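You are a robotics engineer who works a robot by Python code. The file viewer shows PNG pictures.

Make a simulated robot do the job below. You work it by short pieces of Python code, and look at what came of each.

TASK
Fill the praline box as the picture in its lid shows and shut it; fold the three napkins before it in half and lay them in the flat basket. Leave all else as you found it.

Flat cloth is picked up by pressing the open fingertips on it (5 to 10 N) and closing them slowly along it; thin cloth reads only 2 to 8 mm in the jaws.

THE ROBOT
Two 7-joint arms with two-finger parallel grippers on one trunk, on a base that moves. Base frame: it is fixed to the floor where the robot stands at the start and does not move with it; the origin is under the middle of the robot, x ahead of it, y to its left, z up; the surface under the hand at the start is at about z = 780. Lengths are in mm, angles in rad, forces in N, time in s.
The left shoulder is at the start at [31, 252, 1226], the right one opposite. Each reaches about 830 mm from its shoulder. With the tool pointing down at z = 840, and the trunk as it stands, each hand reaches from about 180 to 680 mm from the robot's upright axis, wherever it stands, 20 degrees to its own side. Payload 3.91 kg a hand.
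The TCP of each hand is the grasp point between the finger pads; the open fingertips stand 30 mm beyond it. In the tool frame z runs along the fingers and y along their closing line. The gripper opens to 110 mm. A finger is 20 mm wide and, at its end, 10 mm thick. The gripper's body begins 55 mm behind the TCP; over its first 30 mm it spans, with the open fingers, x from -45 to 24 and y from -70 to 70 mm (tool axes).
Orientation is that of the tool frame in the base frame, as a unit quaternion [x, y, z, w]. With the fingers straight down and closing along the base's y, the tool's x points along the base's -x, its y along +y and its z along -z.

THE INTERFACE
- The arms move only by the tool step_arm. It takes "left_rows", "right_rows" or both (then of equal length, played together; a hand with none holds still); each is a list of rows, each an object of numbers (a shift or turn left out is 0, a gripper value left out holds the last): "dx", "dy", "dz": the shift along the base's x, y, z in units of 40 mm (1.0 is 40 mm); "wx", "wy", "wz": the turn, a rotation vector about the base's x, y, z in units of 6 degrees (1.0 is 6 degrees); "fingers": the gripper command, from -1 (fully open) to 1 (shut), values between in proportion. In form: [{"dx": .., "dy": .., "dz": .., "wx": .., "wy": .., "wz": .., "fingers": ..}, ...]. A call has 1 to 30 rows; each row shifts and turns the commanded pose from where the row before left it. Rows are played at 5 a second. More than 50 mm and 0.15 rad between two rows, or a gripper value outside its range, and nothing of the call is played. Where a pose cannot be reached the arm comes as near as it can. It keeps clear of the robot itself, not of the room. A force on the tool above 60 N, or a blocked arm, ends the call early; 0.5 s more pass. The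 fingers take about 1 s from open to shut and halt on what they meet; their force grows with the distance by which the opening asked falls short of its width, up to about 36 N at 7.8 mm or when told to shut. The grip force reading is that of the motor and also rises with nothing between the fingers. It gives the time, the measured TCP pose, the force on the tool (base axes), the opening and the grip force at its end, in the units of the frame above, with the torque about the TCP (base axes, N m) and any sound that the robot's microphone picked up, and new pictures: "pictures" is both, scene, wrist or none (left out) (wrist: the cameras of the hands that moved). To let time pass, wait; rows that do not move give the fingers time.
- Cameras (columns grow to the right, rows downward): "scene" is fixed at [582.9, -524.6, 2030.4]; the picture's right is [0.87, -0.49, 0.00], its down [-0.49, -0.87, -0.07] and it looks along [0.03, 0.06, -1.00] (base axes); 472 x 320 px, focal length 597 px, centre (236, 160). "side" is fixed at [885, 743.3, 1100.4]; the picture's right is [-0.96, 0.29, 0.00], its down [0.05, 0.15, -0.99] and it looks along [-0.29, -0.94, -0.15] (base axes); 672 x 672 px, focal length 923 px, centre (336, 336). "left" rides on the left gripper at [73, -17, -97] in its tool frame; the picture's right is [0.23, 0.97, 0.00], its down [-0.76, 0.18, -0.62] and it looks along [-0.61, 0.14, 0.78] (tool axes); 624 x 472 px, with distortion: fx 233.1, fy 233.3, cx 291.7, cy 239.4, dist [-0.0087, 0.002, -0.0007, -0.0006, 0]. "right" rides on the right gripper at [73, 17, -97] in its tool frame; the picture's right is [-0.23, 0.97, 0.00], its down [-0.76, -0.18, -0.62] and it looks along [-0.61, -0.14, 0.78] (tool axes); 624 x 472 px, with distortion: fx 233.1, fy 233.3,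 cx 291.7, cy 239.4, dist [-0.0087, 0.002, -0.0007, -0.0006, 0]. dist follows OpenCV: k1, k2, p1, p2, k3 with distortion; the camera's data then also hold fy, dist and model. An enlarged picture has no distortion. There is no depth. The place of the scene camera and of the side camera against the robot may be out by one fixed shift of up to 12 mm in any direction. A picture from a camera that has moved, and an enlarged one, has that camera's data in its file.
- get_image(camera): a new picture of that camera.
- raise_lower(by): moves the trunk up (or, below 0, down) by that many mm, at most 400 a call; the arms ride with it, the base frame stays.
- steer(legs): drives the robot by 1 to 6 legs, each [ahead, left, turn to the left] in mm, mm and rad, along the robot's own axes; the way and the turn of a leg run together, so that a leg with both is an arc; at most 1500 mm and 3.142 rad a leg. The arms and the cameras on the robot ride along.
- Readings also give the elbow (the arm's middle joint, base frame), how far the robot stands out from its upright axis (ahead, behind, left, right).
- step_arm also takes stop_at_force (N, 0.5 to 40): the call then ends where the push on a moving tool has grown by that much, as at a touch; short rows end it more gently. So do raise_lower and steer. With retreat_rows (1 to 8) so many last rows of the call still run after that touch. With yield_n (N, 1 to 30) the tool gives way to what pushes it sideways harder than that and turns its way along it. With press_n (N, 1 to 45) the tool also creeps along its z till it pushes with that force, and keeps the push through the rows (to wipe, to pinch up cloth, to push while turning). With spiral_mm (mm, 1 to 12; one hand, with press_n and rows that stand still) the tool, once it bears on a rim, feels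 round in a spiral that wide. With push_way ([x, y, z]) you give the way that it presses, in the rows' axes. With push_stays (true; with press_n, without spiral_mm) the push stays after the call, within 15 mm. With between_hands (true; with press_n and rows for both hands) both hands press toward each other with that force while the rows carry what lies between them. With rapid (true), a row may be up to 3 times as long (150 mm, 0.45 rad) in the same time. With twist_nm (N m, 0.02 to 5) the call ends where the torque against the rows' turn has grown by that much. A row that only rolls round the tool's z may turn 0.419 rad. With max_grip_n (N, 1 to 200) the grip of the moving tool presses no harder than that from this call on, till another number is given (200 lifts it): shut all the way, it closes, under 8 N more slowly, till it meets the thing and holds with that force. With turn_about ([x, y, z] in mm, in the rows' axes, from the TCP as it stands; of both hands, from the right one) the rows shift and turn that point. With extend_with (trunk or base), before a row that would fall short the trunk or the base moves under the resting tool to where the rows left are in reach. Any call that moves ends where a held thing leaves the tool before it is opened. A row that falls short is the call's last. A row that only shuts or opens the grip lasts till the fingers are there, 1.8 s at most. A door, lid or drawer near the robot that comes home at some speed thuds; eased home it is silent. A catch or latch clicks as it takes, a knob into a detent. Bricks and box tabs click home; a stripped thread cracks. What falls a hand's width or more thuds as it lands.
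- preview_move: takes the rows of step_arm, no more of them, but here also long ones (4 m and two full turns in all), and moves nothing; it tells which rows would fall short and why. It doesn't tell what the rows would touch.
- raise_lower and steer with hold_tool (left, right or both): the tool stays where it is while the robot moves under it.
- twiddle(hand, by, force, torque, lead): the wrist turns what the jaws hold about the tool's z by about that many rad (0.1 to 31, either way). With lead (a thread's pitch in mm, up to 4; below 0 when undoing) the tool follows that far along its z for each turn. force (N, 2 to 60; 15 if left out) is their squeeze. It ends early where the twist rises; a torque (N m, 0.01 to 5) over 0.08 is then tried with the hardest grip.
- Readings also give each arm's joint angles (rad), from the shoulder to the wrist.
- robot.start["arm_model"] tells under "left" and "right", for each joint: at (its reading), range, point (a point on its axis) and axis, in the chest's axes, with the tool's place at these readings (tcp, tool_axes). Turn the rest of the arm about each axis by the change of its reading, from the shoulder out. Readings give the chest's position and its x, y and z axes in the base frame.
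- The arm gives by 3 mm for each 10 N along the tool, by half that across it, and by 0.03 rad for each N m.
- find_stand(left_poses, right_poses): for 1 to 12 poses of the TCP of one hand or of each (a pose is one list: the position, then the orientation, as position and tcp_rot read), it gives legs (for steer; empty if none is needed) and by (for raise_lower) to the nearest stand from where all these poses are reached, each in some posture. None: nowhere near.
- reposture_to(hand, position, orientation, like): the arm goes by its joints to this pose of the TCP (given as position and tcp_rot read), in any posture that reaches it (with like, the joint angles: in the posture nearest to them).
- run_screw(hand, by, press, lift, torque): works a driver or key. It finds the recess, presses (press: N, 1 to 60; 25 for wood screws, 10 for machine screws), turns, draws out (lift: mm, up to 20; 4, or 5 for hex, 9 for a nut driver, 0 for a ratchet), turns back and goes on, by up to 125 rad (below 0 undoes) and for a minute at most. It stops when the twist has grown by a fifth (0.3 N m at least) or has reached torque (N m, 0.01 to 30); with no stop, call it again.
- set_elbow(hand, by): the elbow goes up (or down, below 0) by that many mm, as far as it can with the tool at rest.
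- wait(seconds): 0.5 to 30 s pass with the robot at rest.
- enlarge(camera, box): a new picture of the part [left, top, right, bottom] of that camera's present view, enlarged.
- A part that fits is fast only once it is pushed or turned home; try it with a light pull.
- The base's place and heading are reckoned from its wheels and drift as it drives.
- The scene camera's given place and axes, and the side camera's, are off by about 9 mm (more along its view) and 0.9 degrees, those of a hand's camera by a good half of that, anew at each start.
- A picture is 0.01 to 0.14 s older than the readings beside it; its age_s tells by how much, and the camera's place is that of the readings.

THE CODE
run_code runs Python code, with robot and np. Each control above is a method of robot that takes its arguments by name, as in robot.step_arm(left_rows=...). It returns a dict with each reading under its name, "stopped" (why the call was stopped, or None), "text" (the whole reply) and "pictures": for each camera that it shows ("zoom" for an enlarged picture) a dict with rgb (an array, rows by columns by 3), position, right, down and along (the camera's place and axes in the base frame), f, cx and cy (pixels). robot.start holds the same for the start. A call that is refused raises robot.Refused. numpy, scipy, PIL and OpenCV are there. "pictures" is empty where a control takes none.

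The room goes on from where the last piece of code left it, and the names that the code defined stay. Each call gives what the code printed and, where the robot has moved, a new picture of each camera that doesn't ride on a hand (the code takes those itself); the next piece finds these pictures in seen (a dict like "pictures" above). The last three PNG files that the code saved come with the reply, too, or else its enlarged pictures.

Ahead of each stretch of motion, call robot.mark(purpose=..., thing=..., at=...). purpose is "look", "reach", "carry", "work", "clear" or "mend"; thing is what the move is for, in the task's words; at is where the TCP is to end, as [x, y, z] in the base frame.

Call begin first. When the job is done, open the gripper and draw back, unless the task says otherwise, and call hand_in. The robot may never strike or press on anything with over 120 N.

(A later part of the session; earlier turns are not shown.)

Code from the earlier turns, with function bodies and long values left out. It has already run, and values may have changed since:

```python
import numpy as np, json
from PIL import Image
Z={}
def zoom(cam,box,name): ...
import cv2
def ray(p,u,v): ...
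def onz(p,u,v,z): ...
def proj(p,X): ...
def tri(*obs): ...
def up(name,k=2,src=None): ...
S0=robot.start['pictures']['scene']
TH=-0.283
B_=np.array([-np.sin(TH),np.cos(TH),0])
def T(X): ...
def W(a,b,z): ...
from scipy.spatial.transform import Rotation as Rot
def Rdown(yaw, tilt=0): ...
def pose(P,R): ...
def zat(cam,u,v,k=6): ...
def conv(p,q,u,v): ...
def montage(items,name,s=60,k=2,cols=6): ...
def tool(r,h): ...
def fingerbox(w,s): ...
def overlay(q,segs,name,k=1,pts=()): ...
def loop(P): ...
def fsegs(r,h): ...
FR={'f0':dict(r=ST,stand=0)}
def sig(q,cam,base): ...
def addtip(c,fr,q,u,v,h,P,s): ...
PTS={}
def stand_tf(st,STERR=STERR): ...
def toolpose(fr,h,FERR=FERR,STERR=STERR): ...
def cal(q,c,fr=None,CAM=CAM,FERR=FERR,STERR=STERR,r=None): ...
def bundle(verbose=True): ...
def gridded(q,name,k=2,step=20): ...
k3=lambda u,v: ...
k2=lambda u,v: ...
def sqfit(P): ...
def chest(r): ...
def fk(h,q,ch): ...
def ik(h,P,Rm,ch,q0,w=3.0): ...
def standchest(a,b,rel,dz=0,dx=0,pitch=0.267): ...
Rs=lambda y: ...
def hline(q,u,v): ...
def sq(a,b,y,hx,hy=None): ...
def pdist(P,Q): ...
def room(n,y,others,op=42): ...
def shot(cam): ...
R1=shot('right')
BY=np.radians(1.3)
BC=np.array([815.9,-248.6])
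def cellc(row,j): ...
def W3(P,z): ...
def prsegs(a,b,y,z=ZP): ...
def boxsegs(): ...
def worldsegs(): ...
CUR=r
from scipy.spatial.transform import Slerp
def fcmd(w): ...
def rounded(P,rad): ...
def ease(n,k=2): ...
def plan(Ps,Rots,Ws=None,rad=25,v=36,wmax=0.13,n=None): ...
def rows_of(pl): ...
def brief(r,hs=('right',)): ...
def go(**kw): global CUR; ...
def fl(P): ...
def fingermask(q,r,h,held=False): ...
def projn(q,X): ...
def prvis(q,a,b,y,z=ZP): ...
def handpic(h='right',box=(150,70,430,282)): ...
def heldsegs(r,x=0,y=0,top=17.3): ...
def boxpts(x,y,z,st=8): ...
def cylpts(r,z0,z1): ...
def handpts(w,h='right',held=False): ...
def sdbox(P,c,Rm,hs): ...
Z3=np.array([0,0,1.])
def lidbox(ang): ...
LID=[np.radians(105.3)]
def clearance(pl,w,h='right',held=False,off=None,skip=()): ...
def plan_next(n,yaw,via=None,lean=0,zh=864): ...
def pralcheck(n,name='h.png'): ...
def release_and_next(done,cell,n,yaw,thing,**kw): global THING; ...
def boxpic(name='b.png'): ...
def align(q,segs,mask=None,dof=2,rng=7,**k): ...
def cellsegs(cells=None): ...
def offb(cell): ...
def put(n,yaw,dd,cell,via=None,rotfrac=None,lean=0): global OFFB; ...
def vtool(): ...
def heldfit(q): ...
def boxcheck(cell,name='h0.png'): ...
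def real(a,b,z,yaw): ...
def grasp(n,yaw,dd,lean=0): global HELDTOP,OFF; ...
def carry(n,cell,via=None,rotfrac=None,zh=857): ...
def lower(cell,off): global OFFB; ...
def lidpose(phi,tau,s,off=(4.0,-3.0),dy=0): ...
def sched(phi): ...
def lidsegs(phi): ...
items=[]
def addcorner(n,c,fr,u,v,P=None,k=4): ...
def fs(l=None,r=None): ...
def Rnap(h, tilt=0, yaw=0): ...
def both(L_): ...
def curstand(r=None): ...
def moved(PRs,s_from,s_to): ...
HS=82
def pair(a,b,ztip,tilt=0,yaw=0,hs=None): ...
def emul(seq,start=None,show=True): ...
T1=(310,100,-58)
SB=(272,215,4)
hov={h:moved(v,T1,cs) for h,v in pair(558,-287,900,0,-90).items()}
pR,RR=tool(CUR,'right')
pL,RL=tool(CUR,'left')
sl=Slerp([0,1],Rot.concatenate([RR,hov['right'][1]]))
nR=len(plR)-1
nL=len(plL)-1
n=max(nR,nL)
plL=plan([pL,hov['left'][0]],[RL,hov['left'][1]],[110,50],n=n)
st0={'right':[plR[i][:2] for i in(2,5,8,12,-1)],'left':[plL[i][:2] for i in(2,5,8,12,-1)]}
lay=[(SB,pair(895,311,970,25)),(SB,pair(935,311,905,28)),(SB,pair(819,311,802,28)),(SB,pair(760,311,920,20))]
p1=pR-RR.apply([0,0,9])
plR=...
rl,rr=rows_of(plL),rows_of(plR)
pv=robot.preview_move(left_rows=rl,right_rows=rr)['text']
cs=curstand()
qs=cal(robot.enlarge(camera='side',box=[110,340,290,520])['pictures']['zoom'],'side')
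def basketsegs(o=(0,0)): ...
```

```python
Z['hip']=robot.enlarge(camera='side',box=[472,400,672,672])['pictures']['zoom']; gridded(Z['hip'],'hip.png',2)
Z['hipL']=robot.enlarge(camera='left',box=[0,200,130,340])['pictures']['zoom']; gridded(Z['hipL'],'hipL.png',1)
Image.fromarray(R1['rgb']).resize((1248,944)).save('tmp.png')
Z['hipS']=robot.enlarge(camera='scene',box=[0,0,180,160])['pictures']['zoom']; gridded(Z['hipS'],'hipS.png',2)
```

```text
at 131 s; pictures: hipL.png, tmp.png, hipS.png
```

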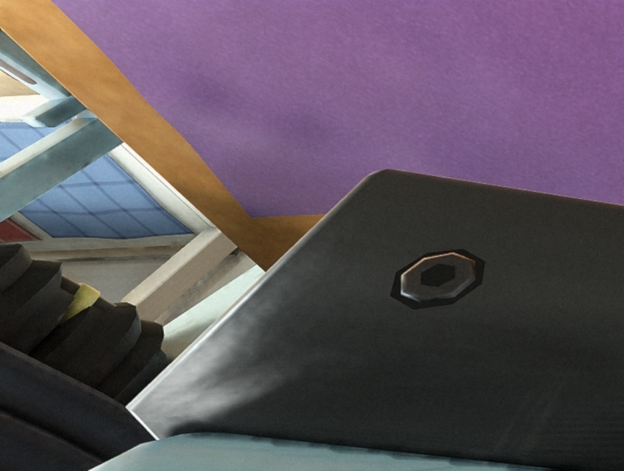

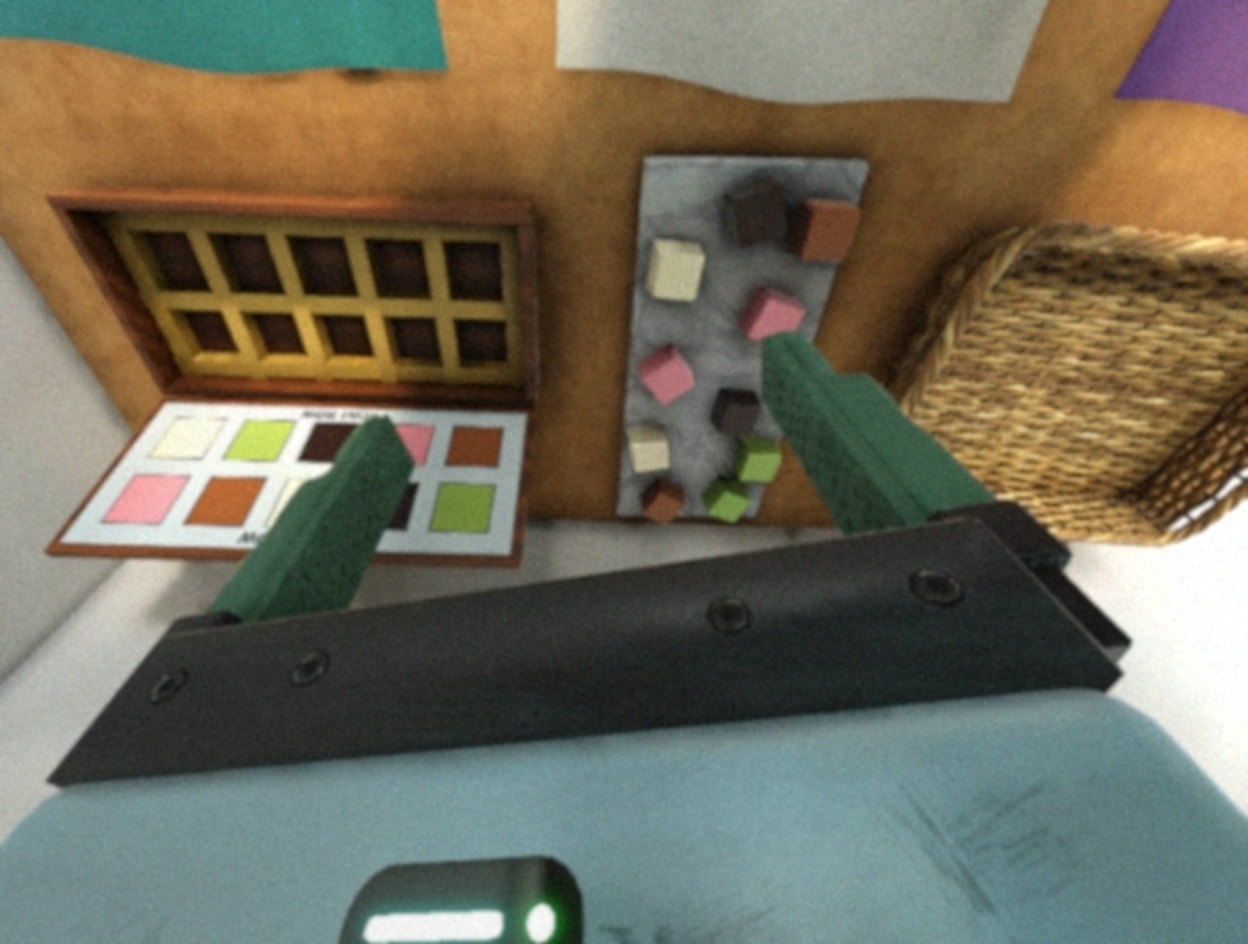

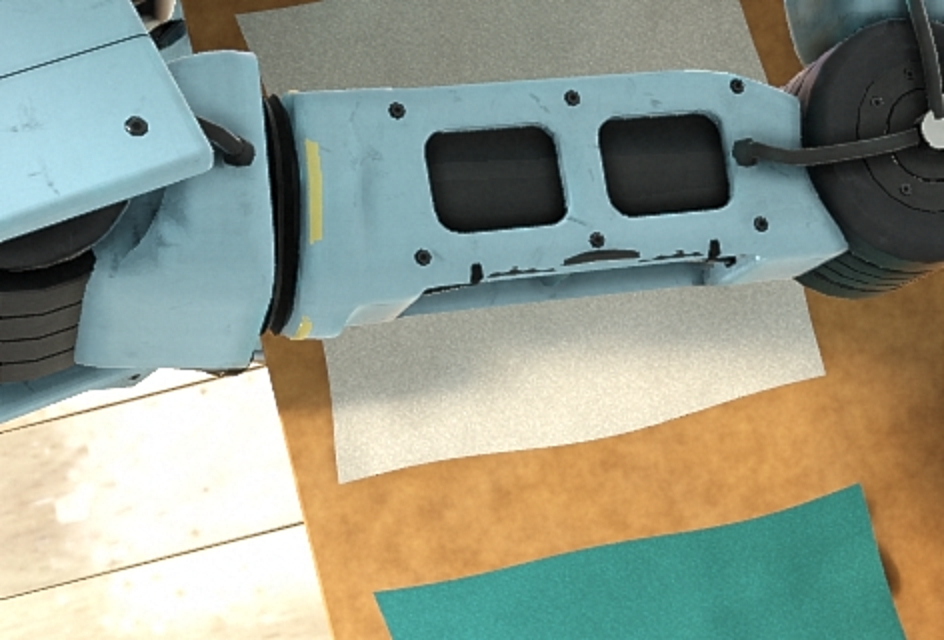

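View /workdir/runs/start0/hip.png

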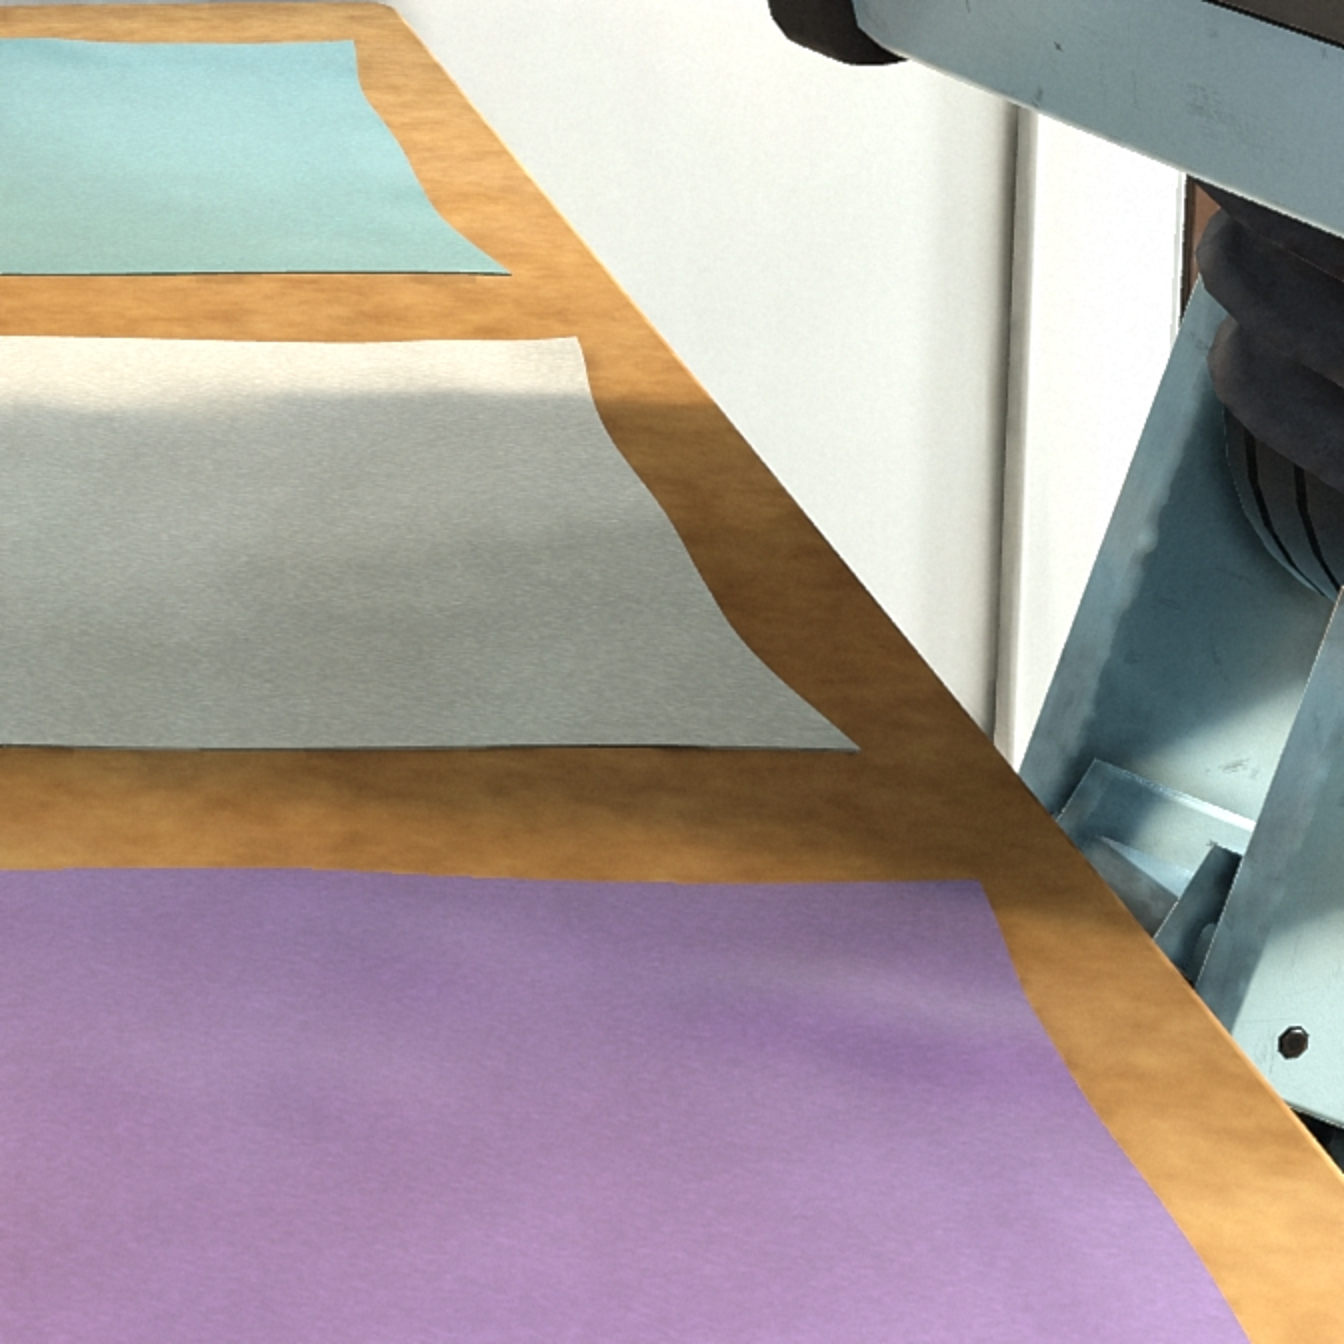

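```python
chp=cal(Z['hip'],'side'); bx,by_,bh=CUR['robot x, y, heading']; base=np.array([bx,by_,0])
def onplane_y(q,uv,y):
    o,d=ray(q,*uv); t=(base[1]+y-o[1])/d[1]; return o+t*d-base
far=[k2(1200,280),k2(1020,775)]; near=[k2(1344,585),k2(1198,985)]
def xat(line,y,z):
    A1,A2=[onplane_y(chp,p,y) for p in line]; return A1[0]+(A2[0]-A1[0])*(z-A1[2])/(A2[2]-A1[2])
for yf in (-40,-55,-70,-90,-130,-170):
    xf=xat(far,yf,770); ys=np.arange(-150,150,1.); yn=ys[np.argmin([abs(xat(near,y,770)-xf) for y in ys])]
    print('far y',yf,'x at z 783,750,680',[round(xat(far,yf,z)) for z in(783,750,680)],'near y',yn)
cH=cal(Z['hipL'],'left',r=CUR)
# plate edges seen from the left hand camera: planes through the camera and each edge
for nm,l in {'barA top':[(0,205),(120,145)],'barA low':[(0,160),(85,112)],'barB':[(25,120),(70,95)]}.items():
    for y in (-130,-60,0,60,130):
        print(nm,y,[onplane_y(cH,p,y)[[0,2]].round() for p in l])
```

```text
far y -40 x at z 783,750,680 [46, 58, 84] near y 24.0
far y -55 x at z 783,750,680 [33, 45, 71] near y 10.0
far y -70 x at z 783,750,680 [21, 33, 59] near y -3.0
far y -90 x at z 783,750,680 [4, 16, 42] near y -21.0
far y -130 x at z 783,750,680 [-29, -17, 9] near y -58.0
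far y -170 x at z 783,750,680 [-63, -51, -25] near y -94.0
barA top -130 [array([-1336.,   143.]), array([-1193.,    51.])]
barA top -60 [array([-850.,  373.]), array([-744.,  306.])]
barA top 0 [array([-433.,  571.]), array([-359.,  523.])]
barA top 60 [array([-16., 768.]), array([ 26., 741.])]
barA top 130 [array([471., 999.]), array([475., 996.])]
barA low -130 [array([-1763.,  -125.]), array([-1716.,  -259.])]
barA low -60 [array([-1165.,   176.]), array([-1131.,    76.])]
barA low 0 [array([-653.,  433.]), array([-629.,  364.])]
barA low 60 [array([-140.,  690.]), array([-127.,  651.])]
barA low 130 [array([457., 990.]), array([459., 986.])]
barB -130 [array([-2109.,  -395.]), array([-2087.,  -483.])]
barB -60 [array([-1421.,   -24.]), array([-1404.,   -89.])]
barB 0 [array([-831.,  294.]), array([-820.,  248.])]
barB 60 [array([-241.,  611.]), array([-235.,  586.])]
barB 130 [array([447., 982.]), array([447., 979.])]
at 131 s; pictures: none, as the robot has not moved
```

```python
def leg_to(S):
    x,y,h=CUR['robot x, y, heading']; g=W(S[0],S[1],0)[:2]-[x,y]; D=np.array([[np.cos(h),np.sin(h)],[-np.sin(h),np.cos(h)]])@g
    th=TH+np.radians(S[2])-h
    M=np.eye(2) if abs(th)<1e-4 else np.array([[np.sin(th),-(1-np.cos(th))],[1-np.cos(th),np.sin(th)]])/th
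    v=np.linalg.solve(M,D); return [float(v[0]),float(v[1]),float(th)]
T1=(250,78,-50); leg=leg_to(T1); print(leg)
tp=pair(558,-287,784,0,-90)
robot.mark(purpose='reach',thing='teal napkin',at=fl(tp['right'][0]))
CUR=robot.steer(legs=[leg]); brief(CUR,('left','right')); print(curstand())
def napsegs(k):
    return loop([PTS[k+s] for s in('NL','FL','FR','NR')])
Pl={c:shot(c) for c in('scene','side','left','right')}
for h in('left','right'): overlay(cal(Pl[h],h,r=CUR),napsegs('t')+loop(W3(sq(*BC,BY,64,138),826.5)),h+'.png',2)
qs=cal(robot.enlarge(camera='side',box=[270,270,530,530])['pictures']['zoom'],'side'); overlay(qs,fsegs(CUR,'right')+fsegs(CUR,'left'),'s.png',2)
```

```text
[-50.094648725330394, -115.87430917616307, -1.1516646259971648]
left T [ 631.1 -260.4  930.9] F [0.2, 0.2, -0.2] w 49.8 g 0.0 elbow [ 733.   25. 1172.] q [ 1.68  0.35 -1.66  1.47  1.43 -1.42 -0.99]
right T [ 468.8 -281.3  929.9] F [0.0, 0.6, 0.5] w 48.5 g 0.1 elbow [ 181. -394. 1087.] q [ 1.37  0.4  -1.33  1.82  1.16 -1.71  0.32]
t 134.3 stopped None {}
(np.float64(253.11508047487018), np.float64(79.33502401965978), np.float64(-50.19110285346012))
at 134 s; pictures: scene, side, left.png, right.png, s.png
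```

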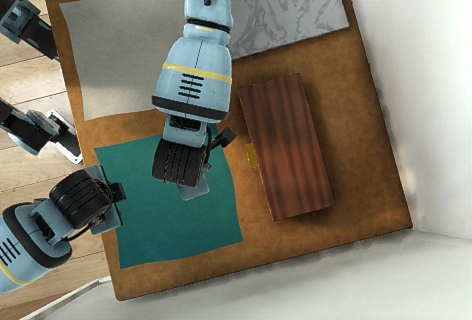

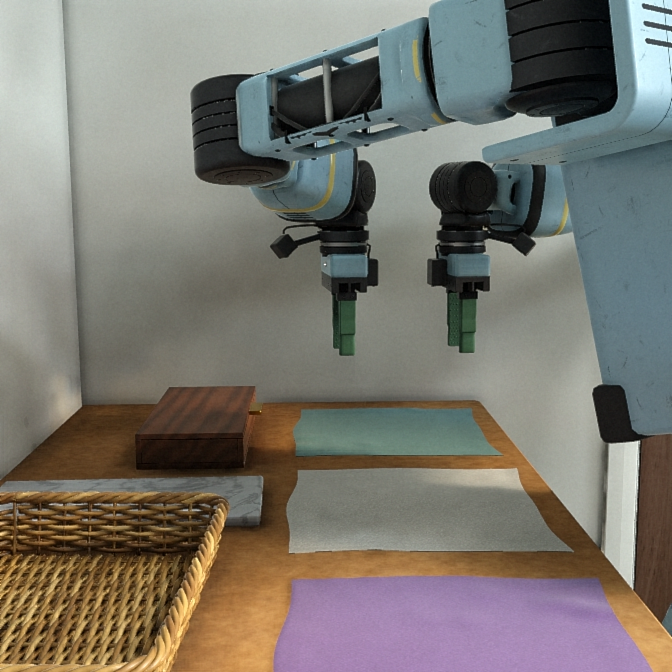

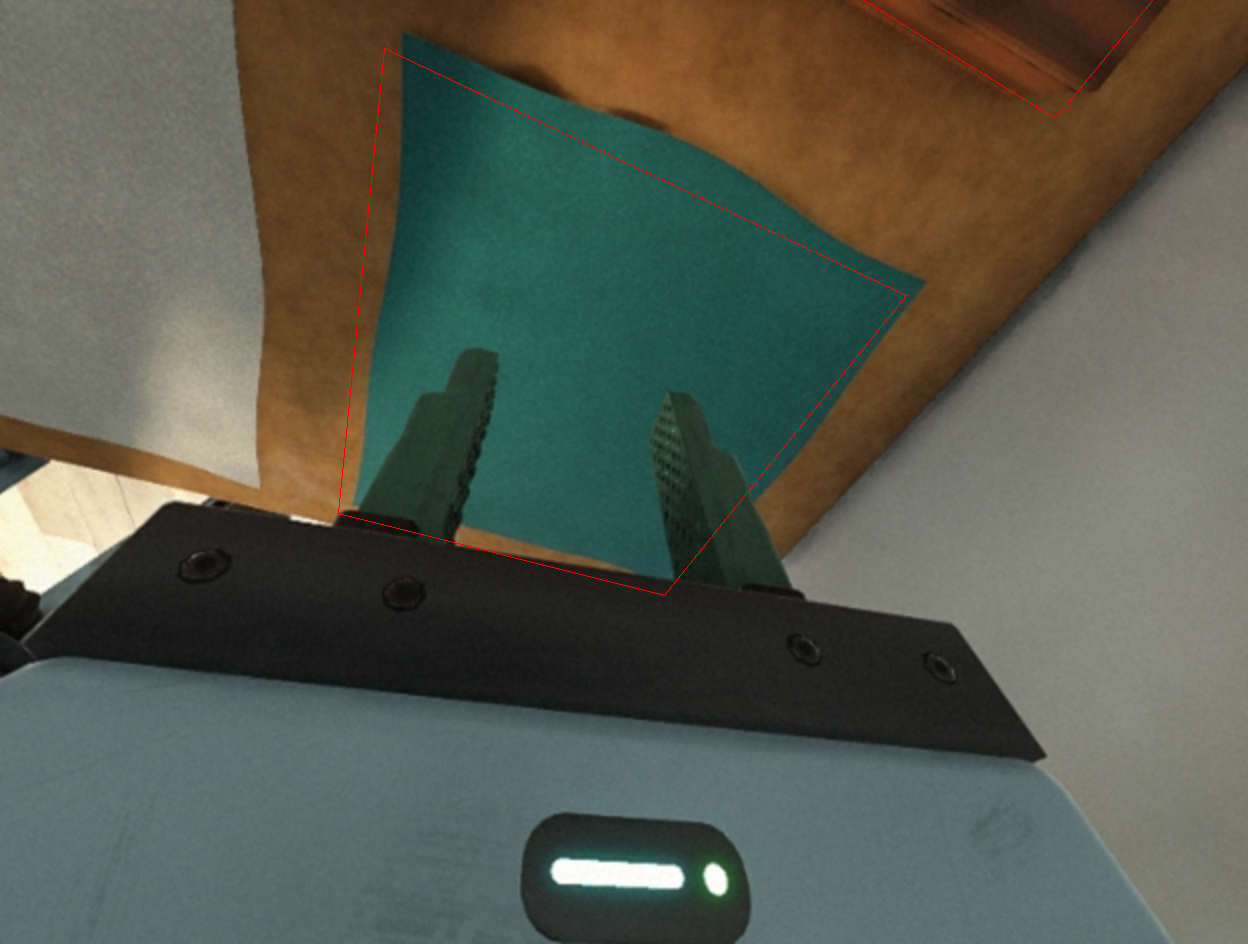

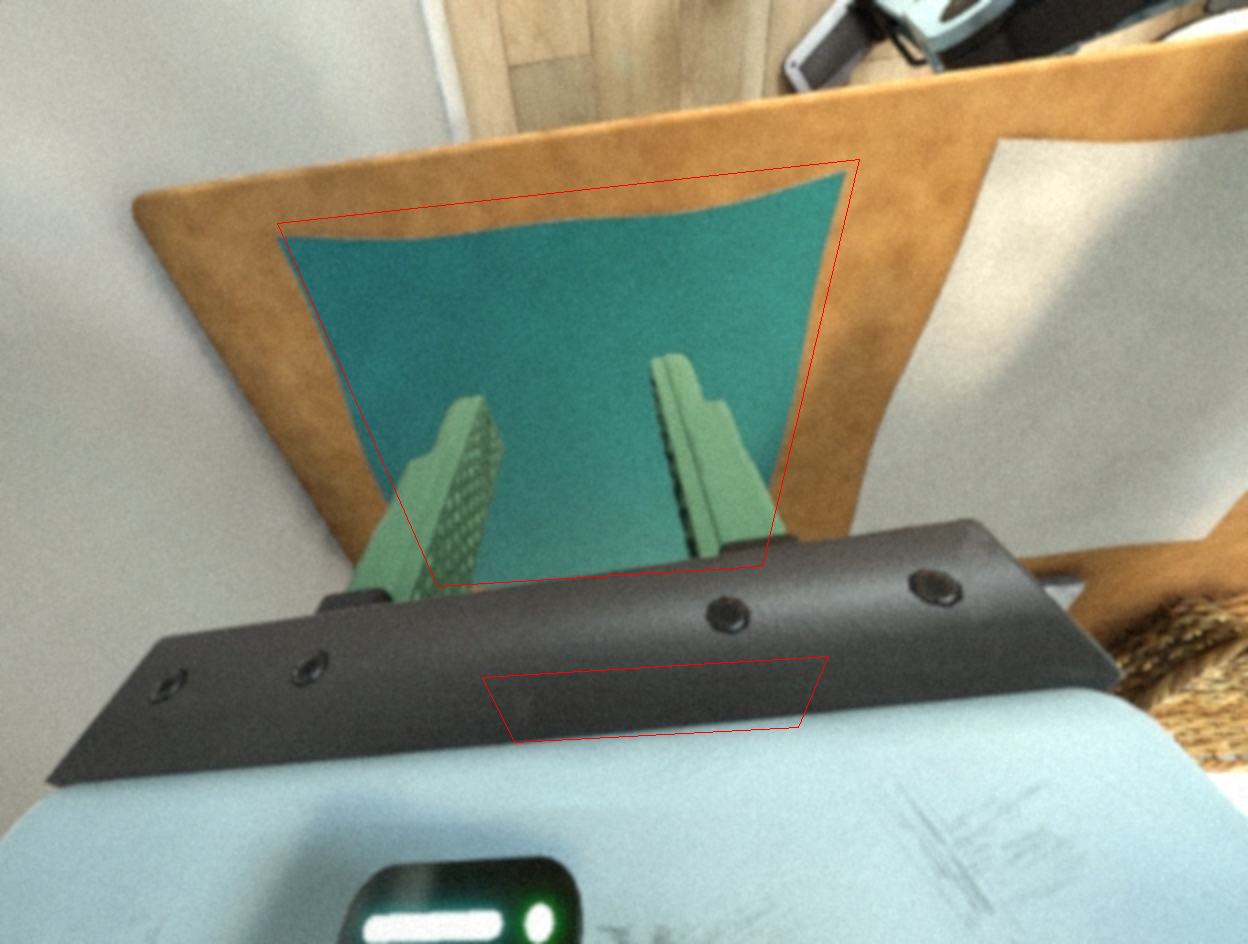

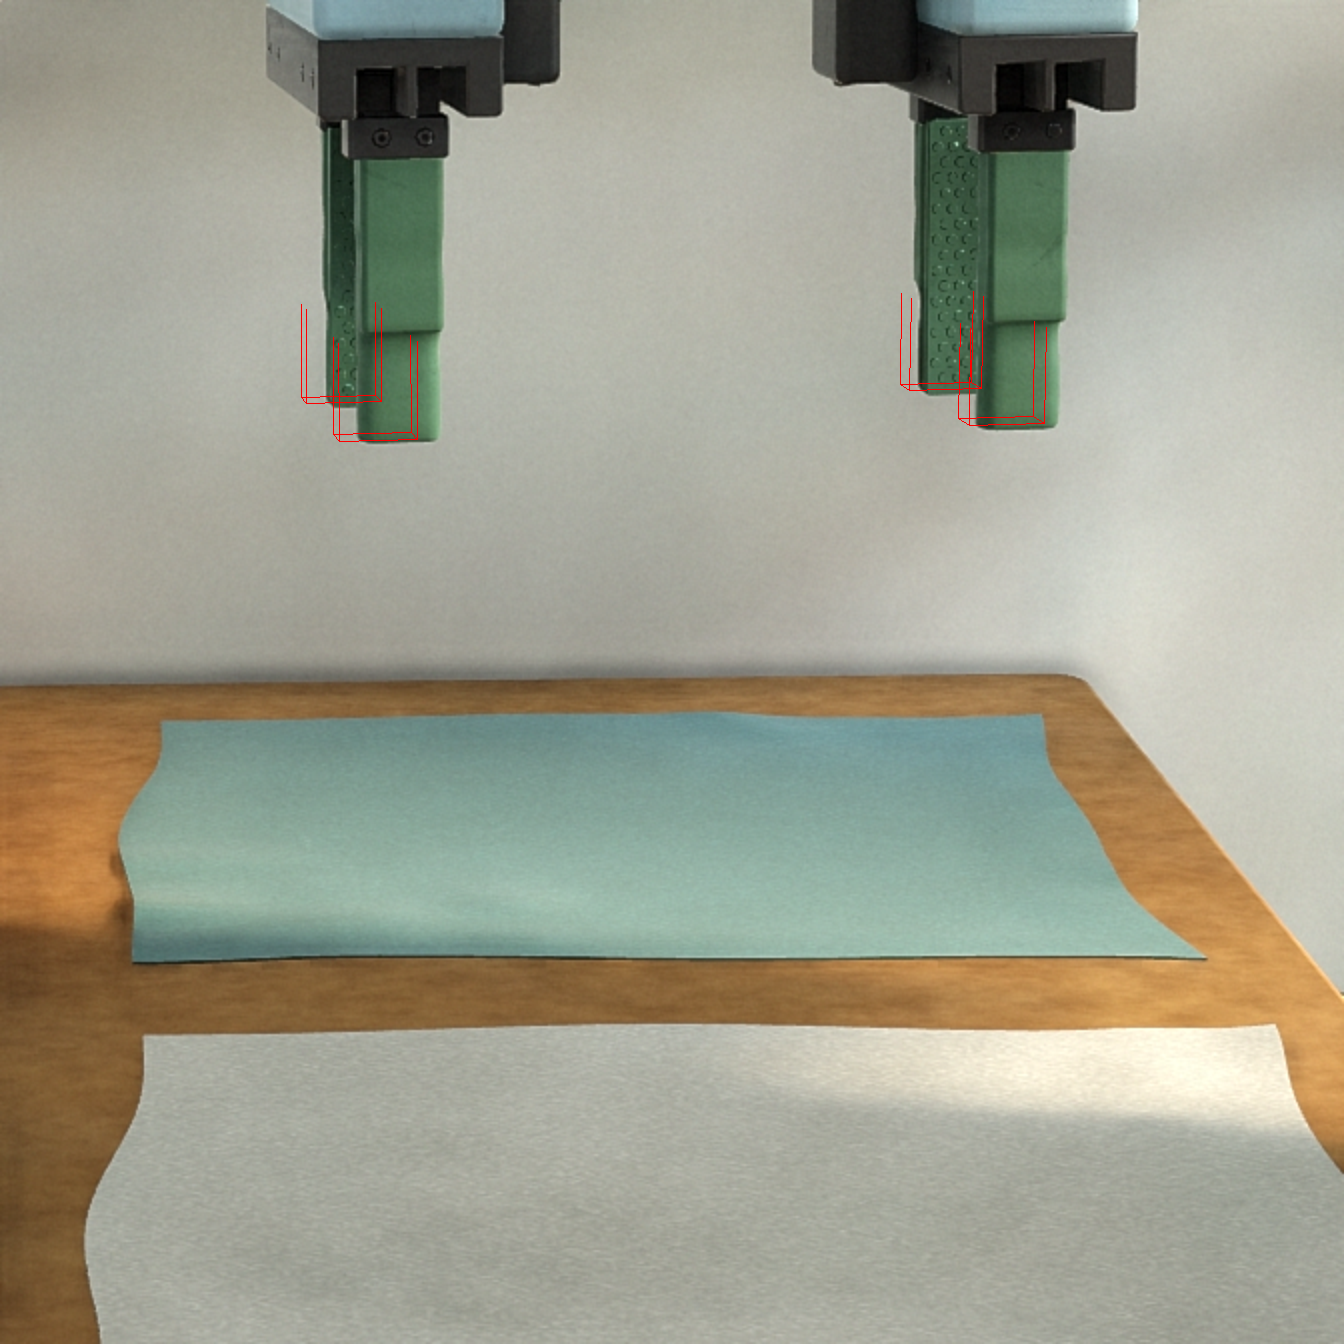

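```python
def corner_told(h,u,v,z=784):
    q=zat(h,u,v,4); uv=conv(Pl[h],q,u,v); lab=cv2.cvtColor(q['rgb'],cv2.COLOR_RGB2LAB).astype(np.float32)
    pt=cv2.cornerSubPix(cv2.GaussianBlur(lab[...,2],(0,0),1.0),np.array([[uv]],np.float32),(12,12),(2,2),(3,40,0.01))[0,0]
    items.append((h,q,pt)); return T(onz(cal(q,h,r=CUR),float(pt[0]),float(pt[1]),z))
items=[]; NO={}
for h,obs in {'left':[('tFL',(403,32)),('tFR',(926,281))],'right':[('tNR',(280,237)),('tNL',(847,171))]}.items():
    ds=[corner_told(h,*k2(*uv))-T(PTS[n]) for n,uv in obs]; print(h,ds); NO[h]=np.mean(ds,0)*[1,1,0]
cS2=cal(Pl['scene'],'scene'); S0c=cal(S0,'scene')
# outline of the teal napkin from the first scene picture
hsv=cv2.cvtColor(S0['rgb'],cv2.COLOR_RGB2HSV); m=((hsv[...,0]>75)&(hsv[...,0]<105)&(hsv[...,1]>110)).astype(np.uint8); m[:,:90]=0
cn=max(cv2.findContours(m,cv2.RETR_EXTERNAL,cv2.CHAIN_APPROX_NONE)[0],key=len)[:,0]
Pc=np.array([T(onz(S0c,u,v,784)) for u,v in cn])
for a in (450,480,520,560,600,640,670):
    s=Pc[np.abs(Pc[:,0]-a)<4]; print('a',a,'b',s[s[:,1]<-300,1].mean().round(1),s[s[:,1]>-300,1].mean().round(1),((s[s[:,1]<-300,1].mean()+s[s[:,1]>-300,1].mean())/2).round(1))
for b in (-390,-340,-287,-230,-180):
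    s=Pc[np.abs(Pc[:,1]-b)<4]; print('b',b,'a',s[s[:,0]<550,0].mean().round(1),s[s[:,0]>550,0].mean().round(1))
montage(items,'m.png',s=40)
```

```text
left [array([ 7.18, -5.69,  0.11]), array([ 9.54, -5.32,  0.22])]
right [array([ 5.13, -3.53,  0.13]), array([ 3.27, -3.85,  0.45])]
a 450 b -410.6 -161.6 -286.1
a 480 b -410.4 -162.7 -286.5
a 520 b -414.3 -162.0 -288.2
a 560 b -417.5 -163.4 -290.4
a 600 b -417.7 -165.7 -291.7
a 640 b -414.1 -166.4 -290.2
a 670 b -412.7 -163.3 -288.0
b -390 a 433.1 684.2
b -340 a 438.0 685.9
b -287 a 437.0 692.1
b -230 a 438.8 687.2
b -180 a 433.2 684.4
at 134 s; pictures: m.png
```

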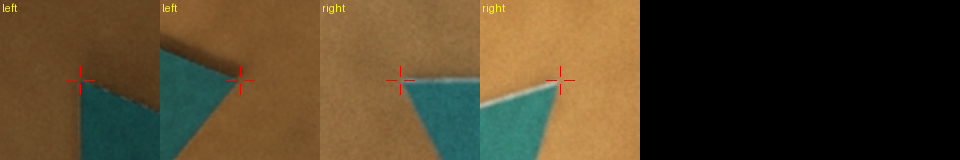

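```python
def both_to(goals,vias=None,w=None,v=36,rad=30,wmax=0.13,n=None,**kw):
    pls={}
    def mk(h,n):
        p,R_=tool(CUR,h); seq=[(p,R_)]+[g[h] for g in (vias or [])]+[goals[h]]
        ws=None if w is None else ([CUR[h+'_gripper_width']]+list(w))
        return plan([s[0] for s in seq],[s[1] for s in seq],ws,rad=rad,v=v,wmax=wmax,n=n)
    n=n or max(len(mk(h,None))-1 for h in goals)
    for h in goals: pls[h]=mk(h,n)
    rows={h+'_rows':rows_of(pls[h]) for h in goals}
    pv=robot.preview_move(**rows)['text']; assert 'every row' in pv,pv
    return go(**rows,**kw)
def pinch(w0=50):
    rows=[dict(fingers=fcmd(w0))]*3+[dict(fingers=fcmd(w)) for w in np.arange(w0-5,4,-5.)]+[dict(fingers=1.0)]*2
    return go(left_rows=rows,right_rows=rows,press_n=7)
G={'left':(W(649+7,-290-5.5,819),tp['left'][1]),'right':(W(480+4,-286.5-3.7,819),tp['right'][1])}
both_to(G,v=28)
robot.mark(purpose='work',thing='teal napkin',at=fl(G['right'][0]-[0,0,5]))
pinch()
def look(box=(270,330,530,530),k=2):
    qs=cal(robot.enlarge(camera='side',box=list(box))['pictures']['zoom'],'side'); overlay(qs,[],'s.png',k)
    ims=[robot.enlarge(camera=h,box=[110,40,490,327])['pictures']['zoom']['rgb'] for h in('left','right')]
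    H=min(i.shape[0] for i in ims); Image.fromarray(np.hstack([i[:H] for i in ims])).save('hh.png'); return qs
qs=look()
```

```text
left T [ 656.  -296.   818.3] F [0.1, 0.1, -0.2] w 49.8 g 0.0 elbow [ 685.   -7. 1110.] q [ 1.5   0.17 -1.68  1.02  1.36 -1.26 -1.37]
right T [ 483.7 -290.4  818.8] F [0.0, 0.5, 0.4] w 48.5 g 0.1 elbow [ 186. -364. 1041.] q [ 1.22  0.33 -1.4   1.57  0.99 -1.52  0.33]
t 136.1 stopped None {"left joints allow a turn about the tool's z of": [1.571, -4.363], "right joints allow a turn about the tool's z of": [3.316, -3.491]}
left T [ 654.9 -296.8  813.3] F [0.3, 1.5, 2.3] w 19.5 g 0.4 elbow [ 683.   -7. 1107.] q [ 1.49  0.17 -1.68  1.01  1.35 -1.24 -1.37]
right T [ 483.9 -289.3  814.6] F [-0.1, 0.3, 1.0] w 19.1 g 0.0 elbow [ 186. -362. 1038.] q [ 1.21  0.33 -1.4   1.56  0.98 -1.51  0.32]
t 138.8 stopped stopped in row 9 (left hand): the held thing left the tool; the commanded pose is now the measured one {'left_mean force': [0.44, 0.62, 5.44], 'right_mean force': [-0.29, 1.82, 5.72], "left joints allow a turn about the tool's z of": [1.571, -4.887], "right joints allow a turn about the tool's z of": [3.316, -3.491], 'stopped in row 9 (left hand)': 'the held thing left the tool; the commanded pose is now the measured one'}
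at 139 s; pictures: scene, side, s.png, hh.png
```

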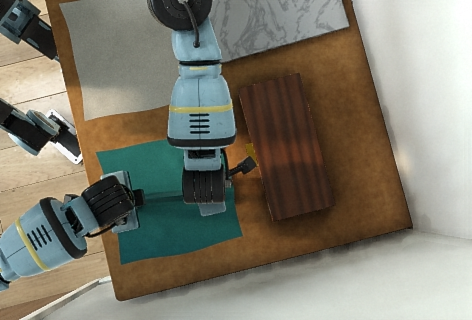

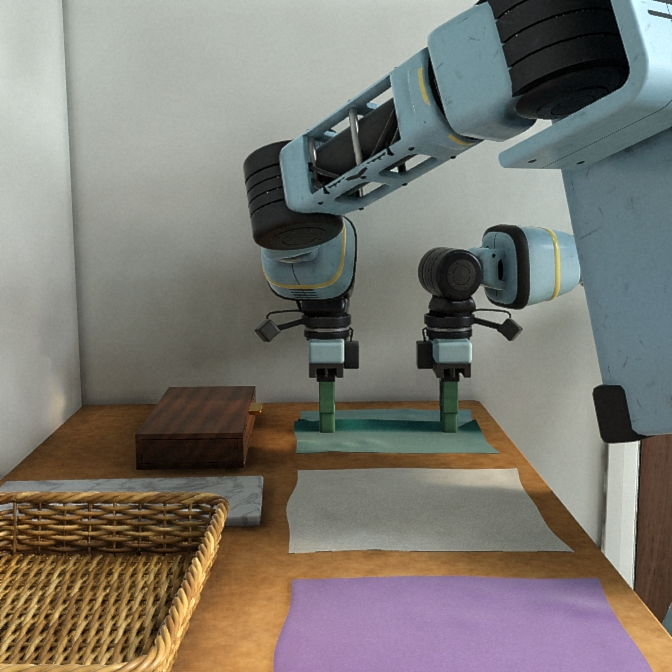

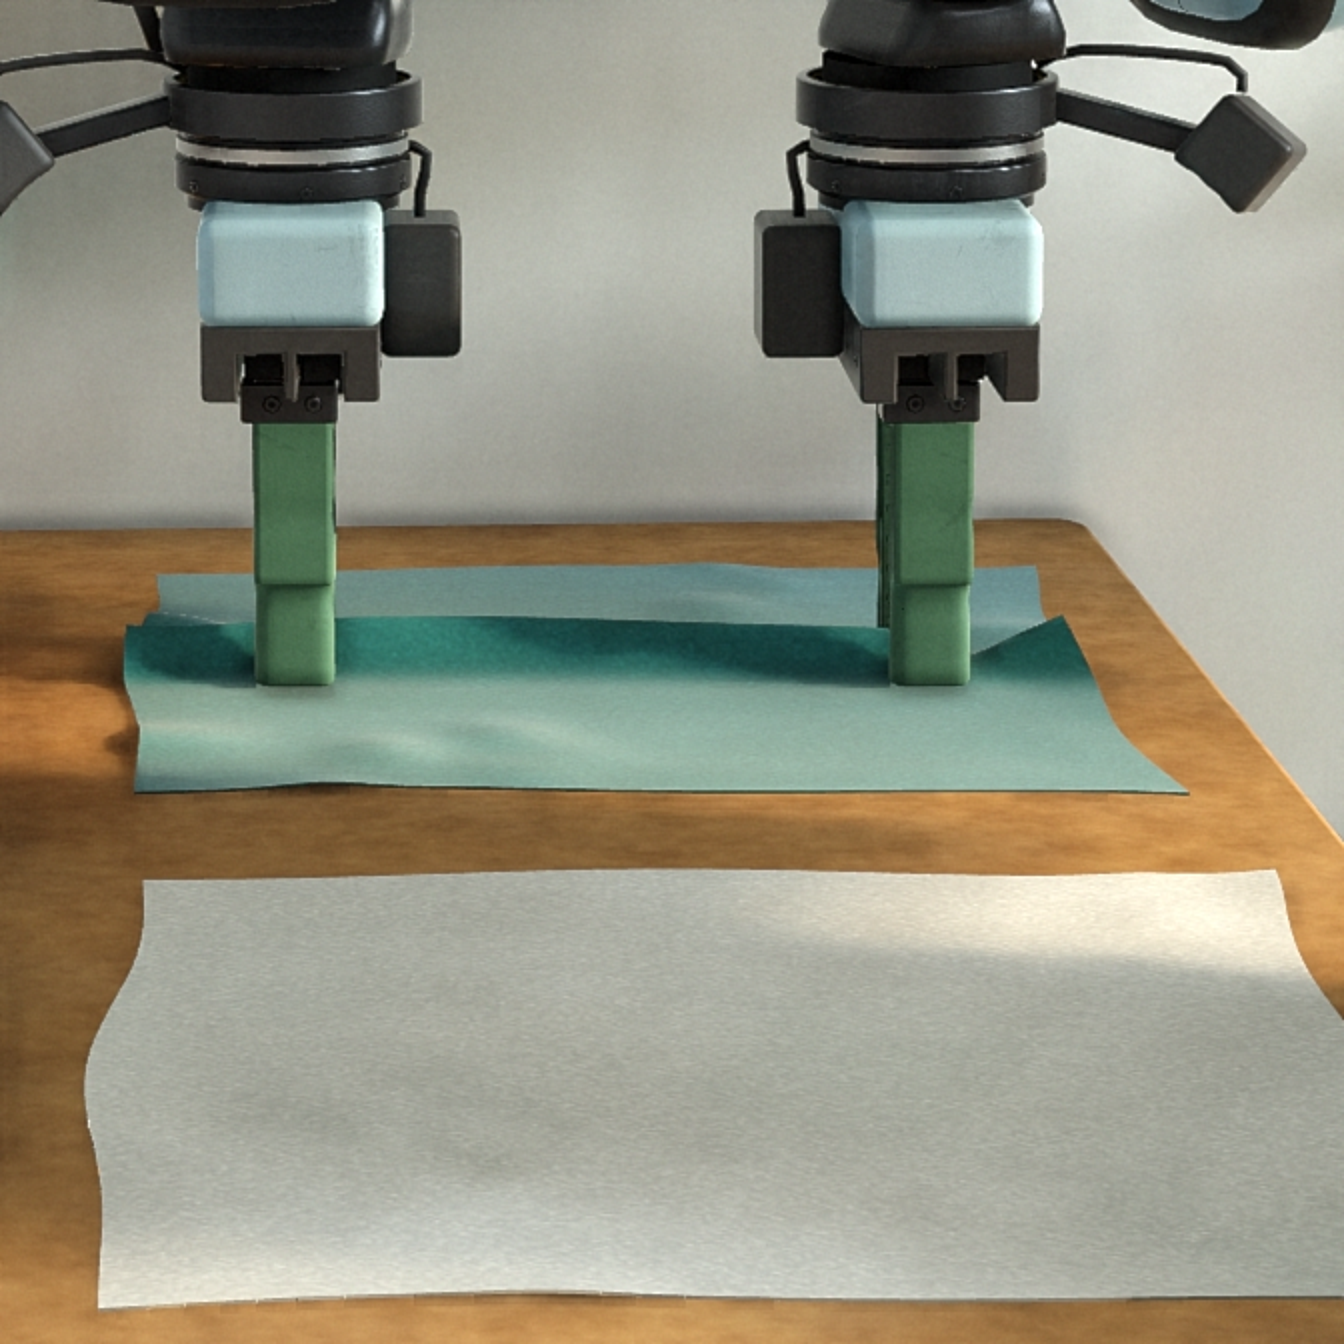

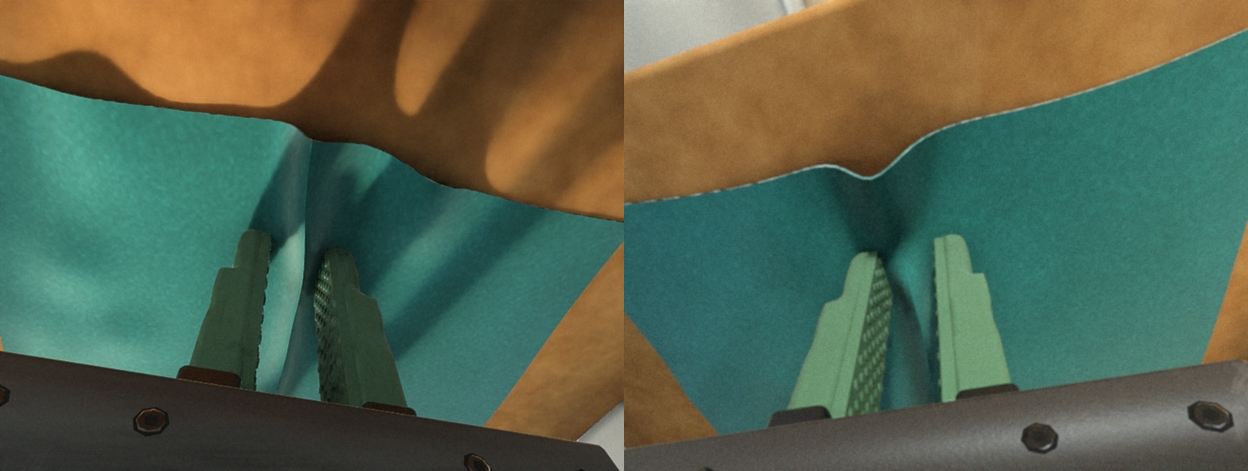

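```python
rows=[dict(fingers=fcmd(w)) for w in (13,7)]+[dict(fingers=1.0)]*3
go(left_rows=rows,right_rows=rows,press_n=6)
qs=look()
```

```text
left T [ 654.8 -296.8  813.3] F [0.8, 0.1, 4.4] w 1.7 g 34.4 elbow [ 683.   -7. 1107.] q [ 1.49  0.17 -1.68  1.01  1.35 -1.24 -1.37]
right T [ 484.8 -289.9  814.4] F [-1.2, 0.5, 7.6] w 2.0 g 27.2 elbow [ 187. -362. 1039.] q [ 1.21  0.33 -1.4   1.55  0.98 -1.51  0.32]
t 140.4 stopped None {'left_mean force': [0.74, 0.7, 6.2], 'right_mean force': [-0.47, -0.34, 6.26], "left joints allow a turn about the tool's z of": [1.571, -4.887], "right joints allow a turn about the tool's z of": [3.316, -3.491]}
at 140 s; pictures: scene, side, s.png, hh.png
```

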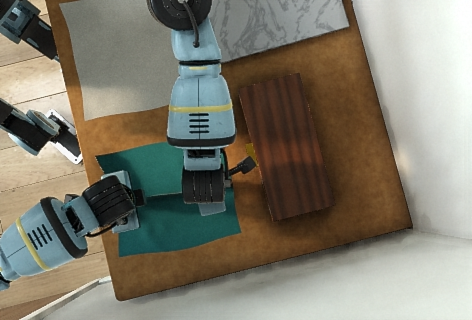

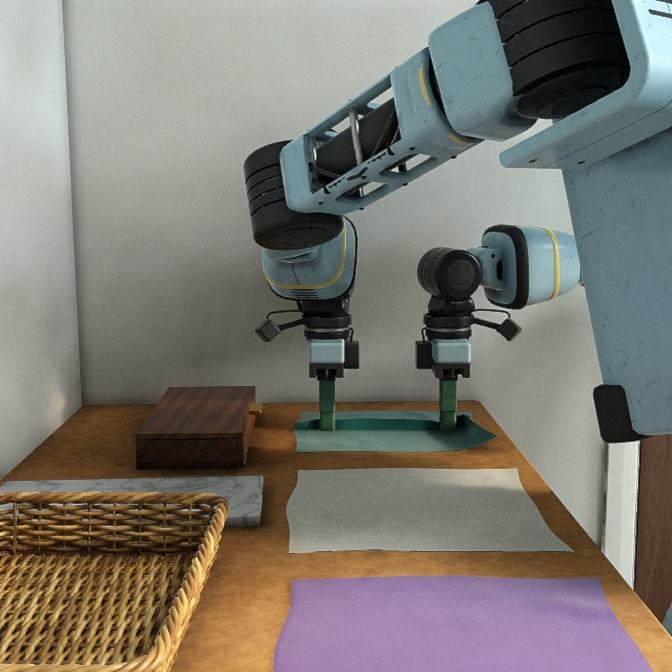

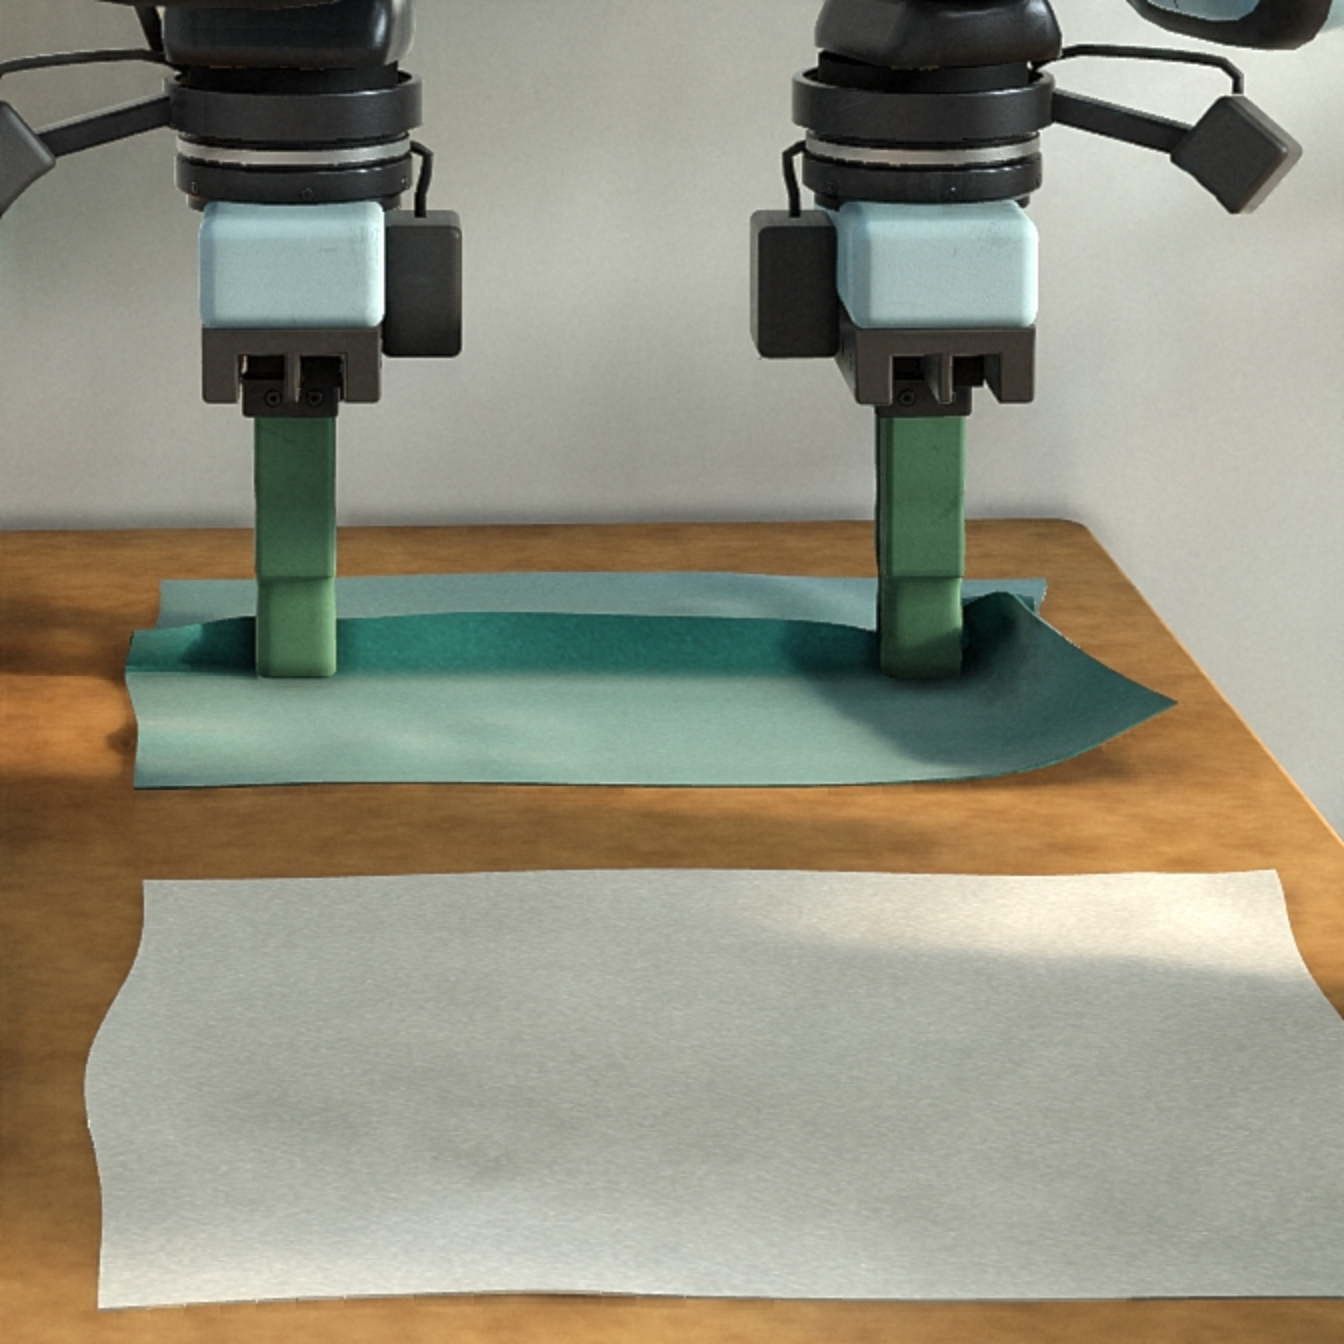

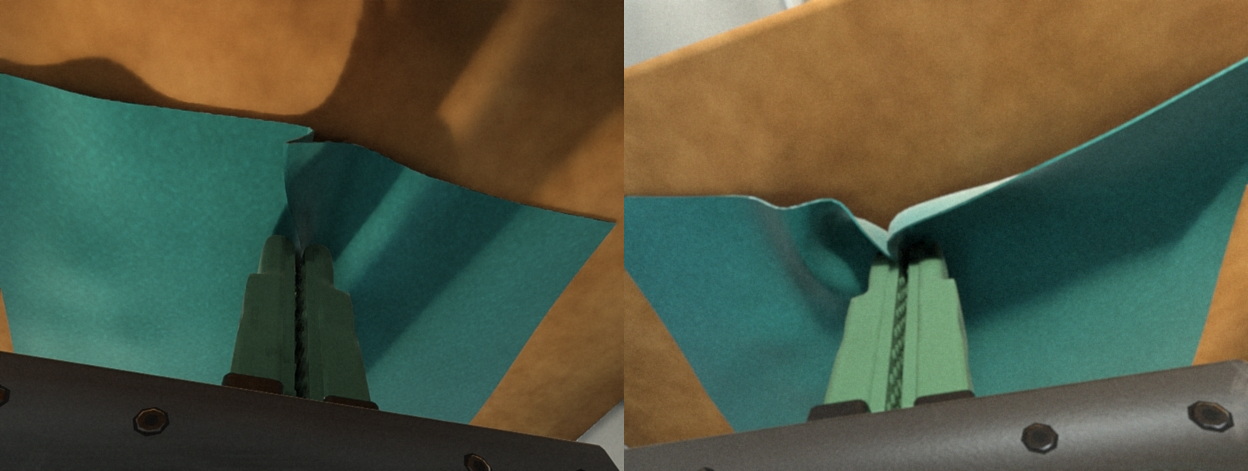

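```python
def shifted(d):
    return {h:(tool(CUR,h)[0]+d,tool(CUR,h)[1]) for h in('left','right')}
G=shifted(np.array([0,0,175.])); 
robot.mark(purpose='work',thing='teal napkin',at=fl(G['right'][0]))
both_to(G,v=18)
qs=look((270,240,530,500))
```

```text
left T [ 655.2 -296.2  986.2] F [0.1, 0.2, -0.2] w 1.7 g 35.1 elbow [ 722.    6. 1194.] q [ 1.74  0.28 -1.57  1.29  1.48 -1.52 -1.25]
right T [ 484.4 -289.5  987.2] F [0.1, 0.3, 0.4] w 2.0 g 27.5 elbow [ 201. -404. 1135.] q [ 1.53  0.37 -1.34  1.78  1.31 -1.74  0.48]
t 143.5 stopped None {"left joints allow a turn about the tool's z of": [1.745, -4.189], "right joints allow a turn about the tool's z of": [2.618, -3.491]}
at 145 s; pictures: scene, side, s.png, hh.png
```

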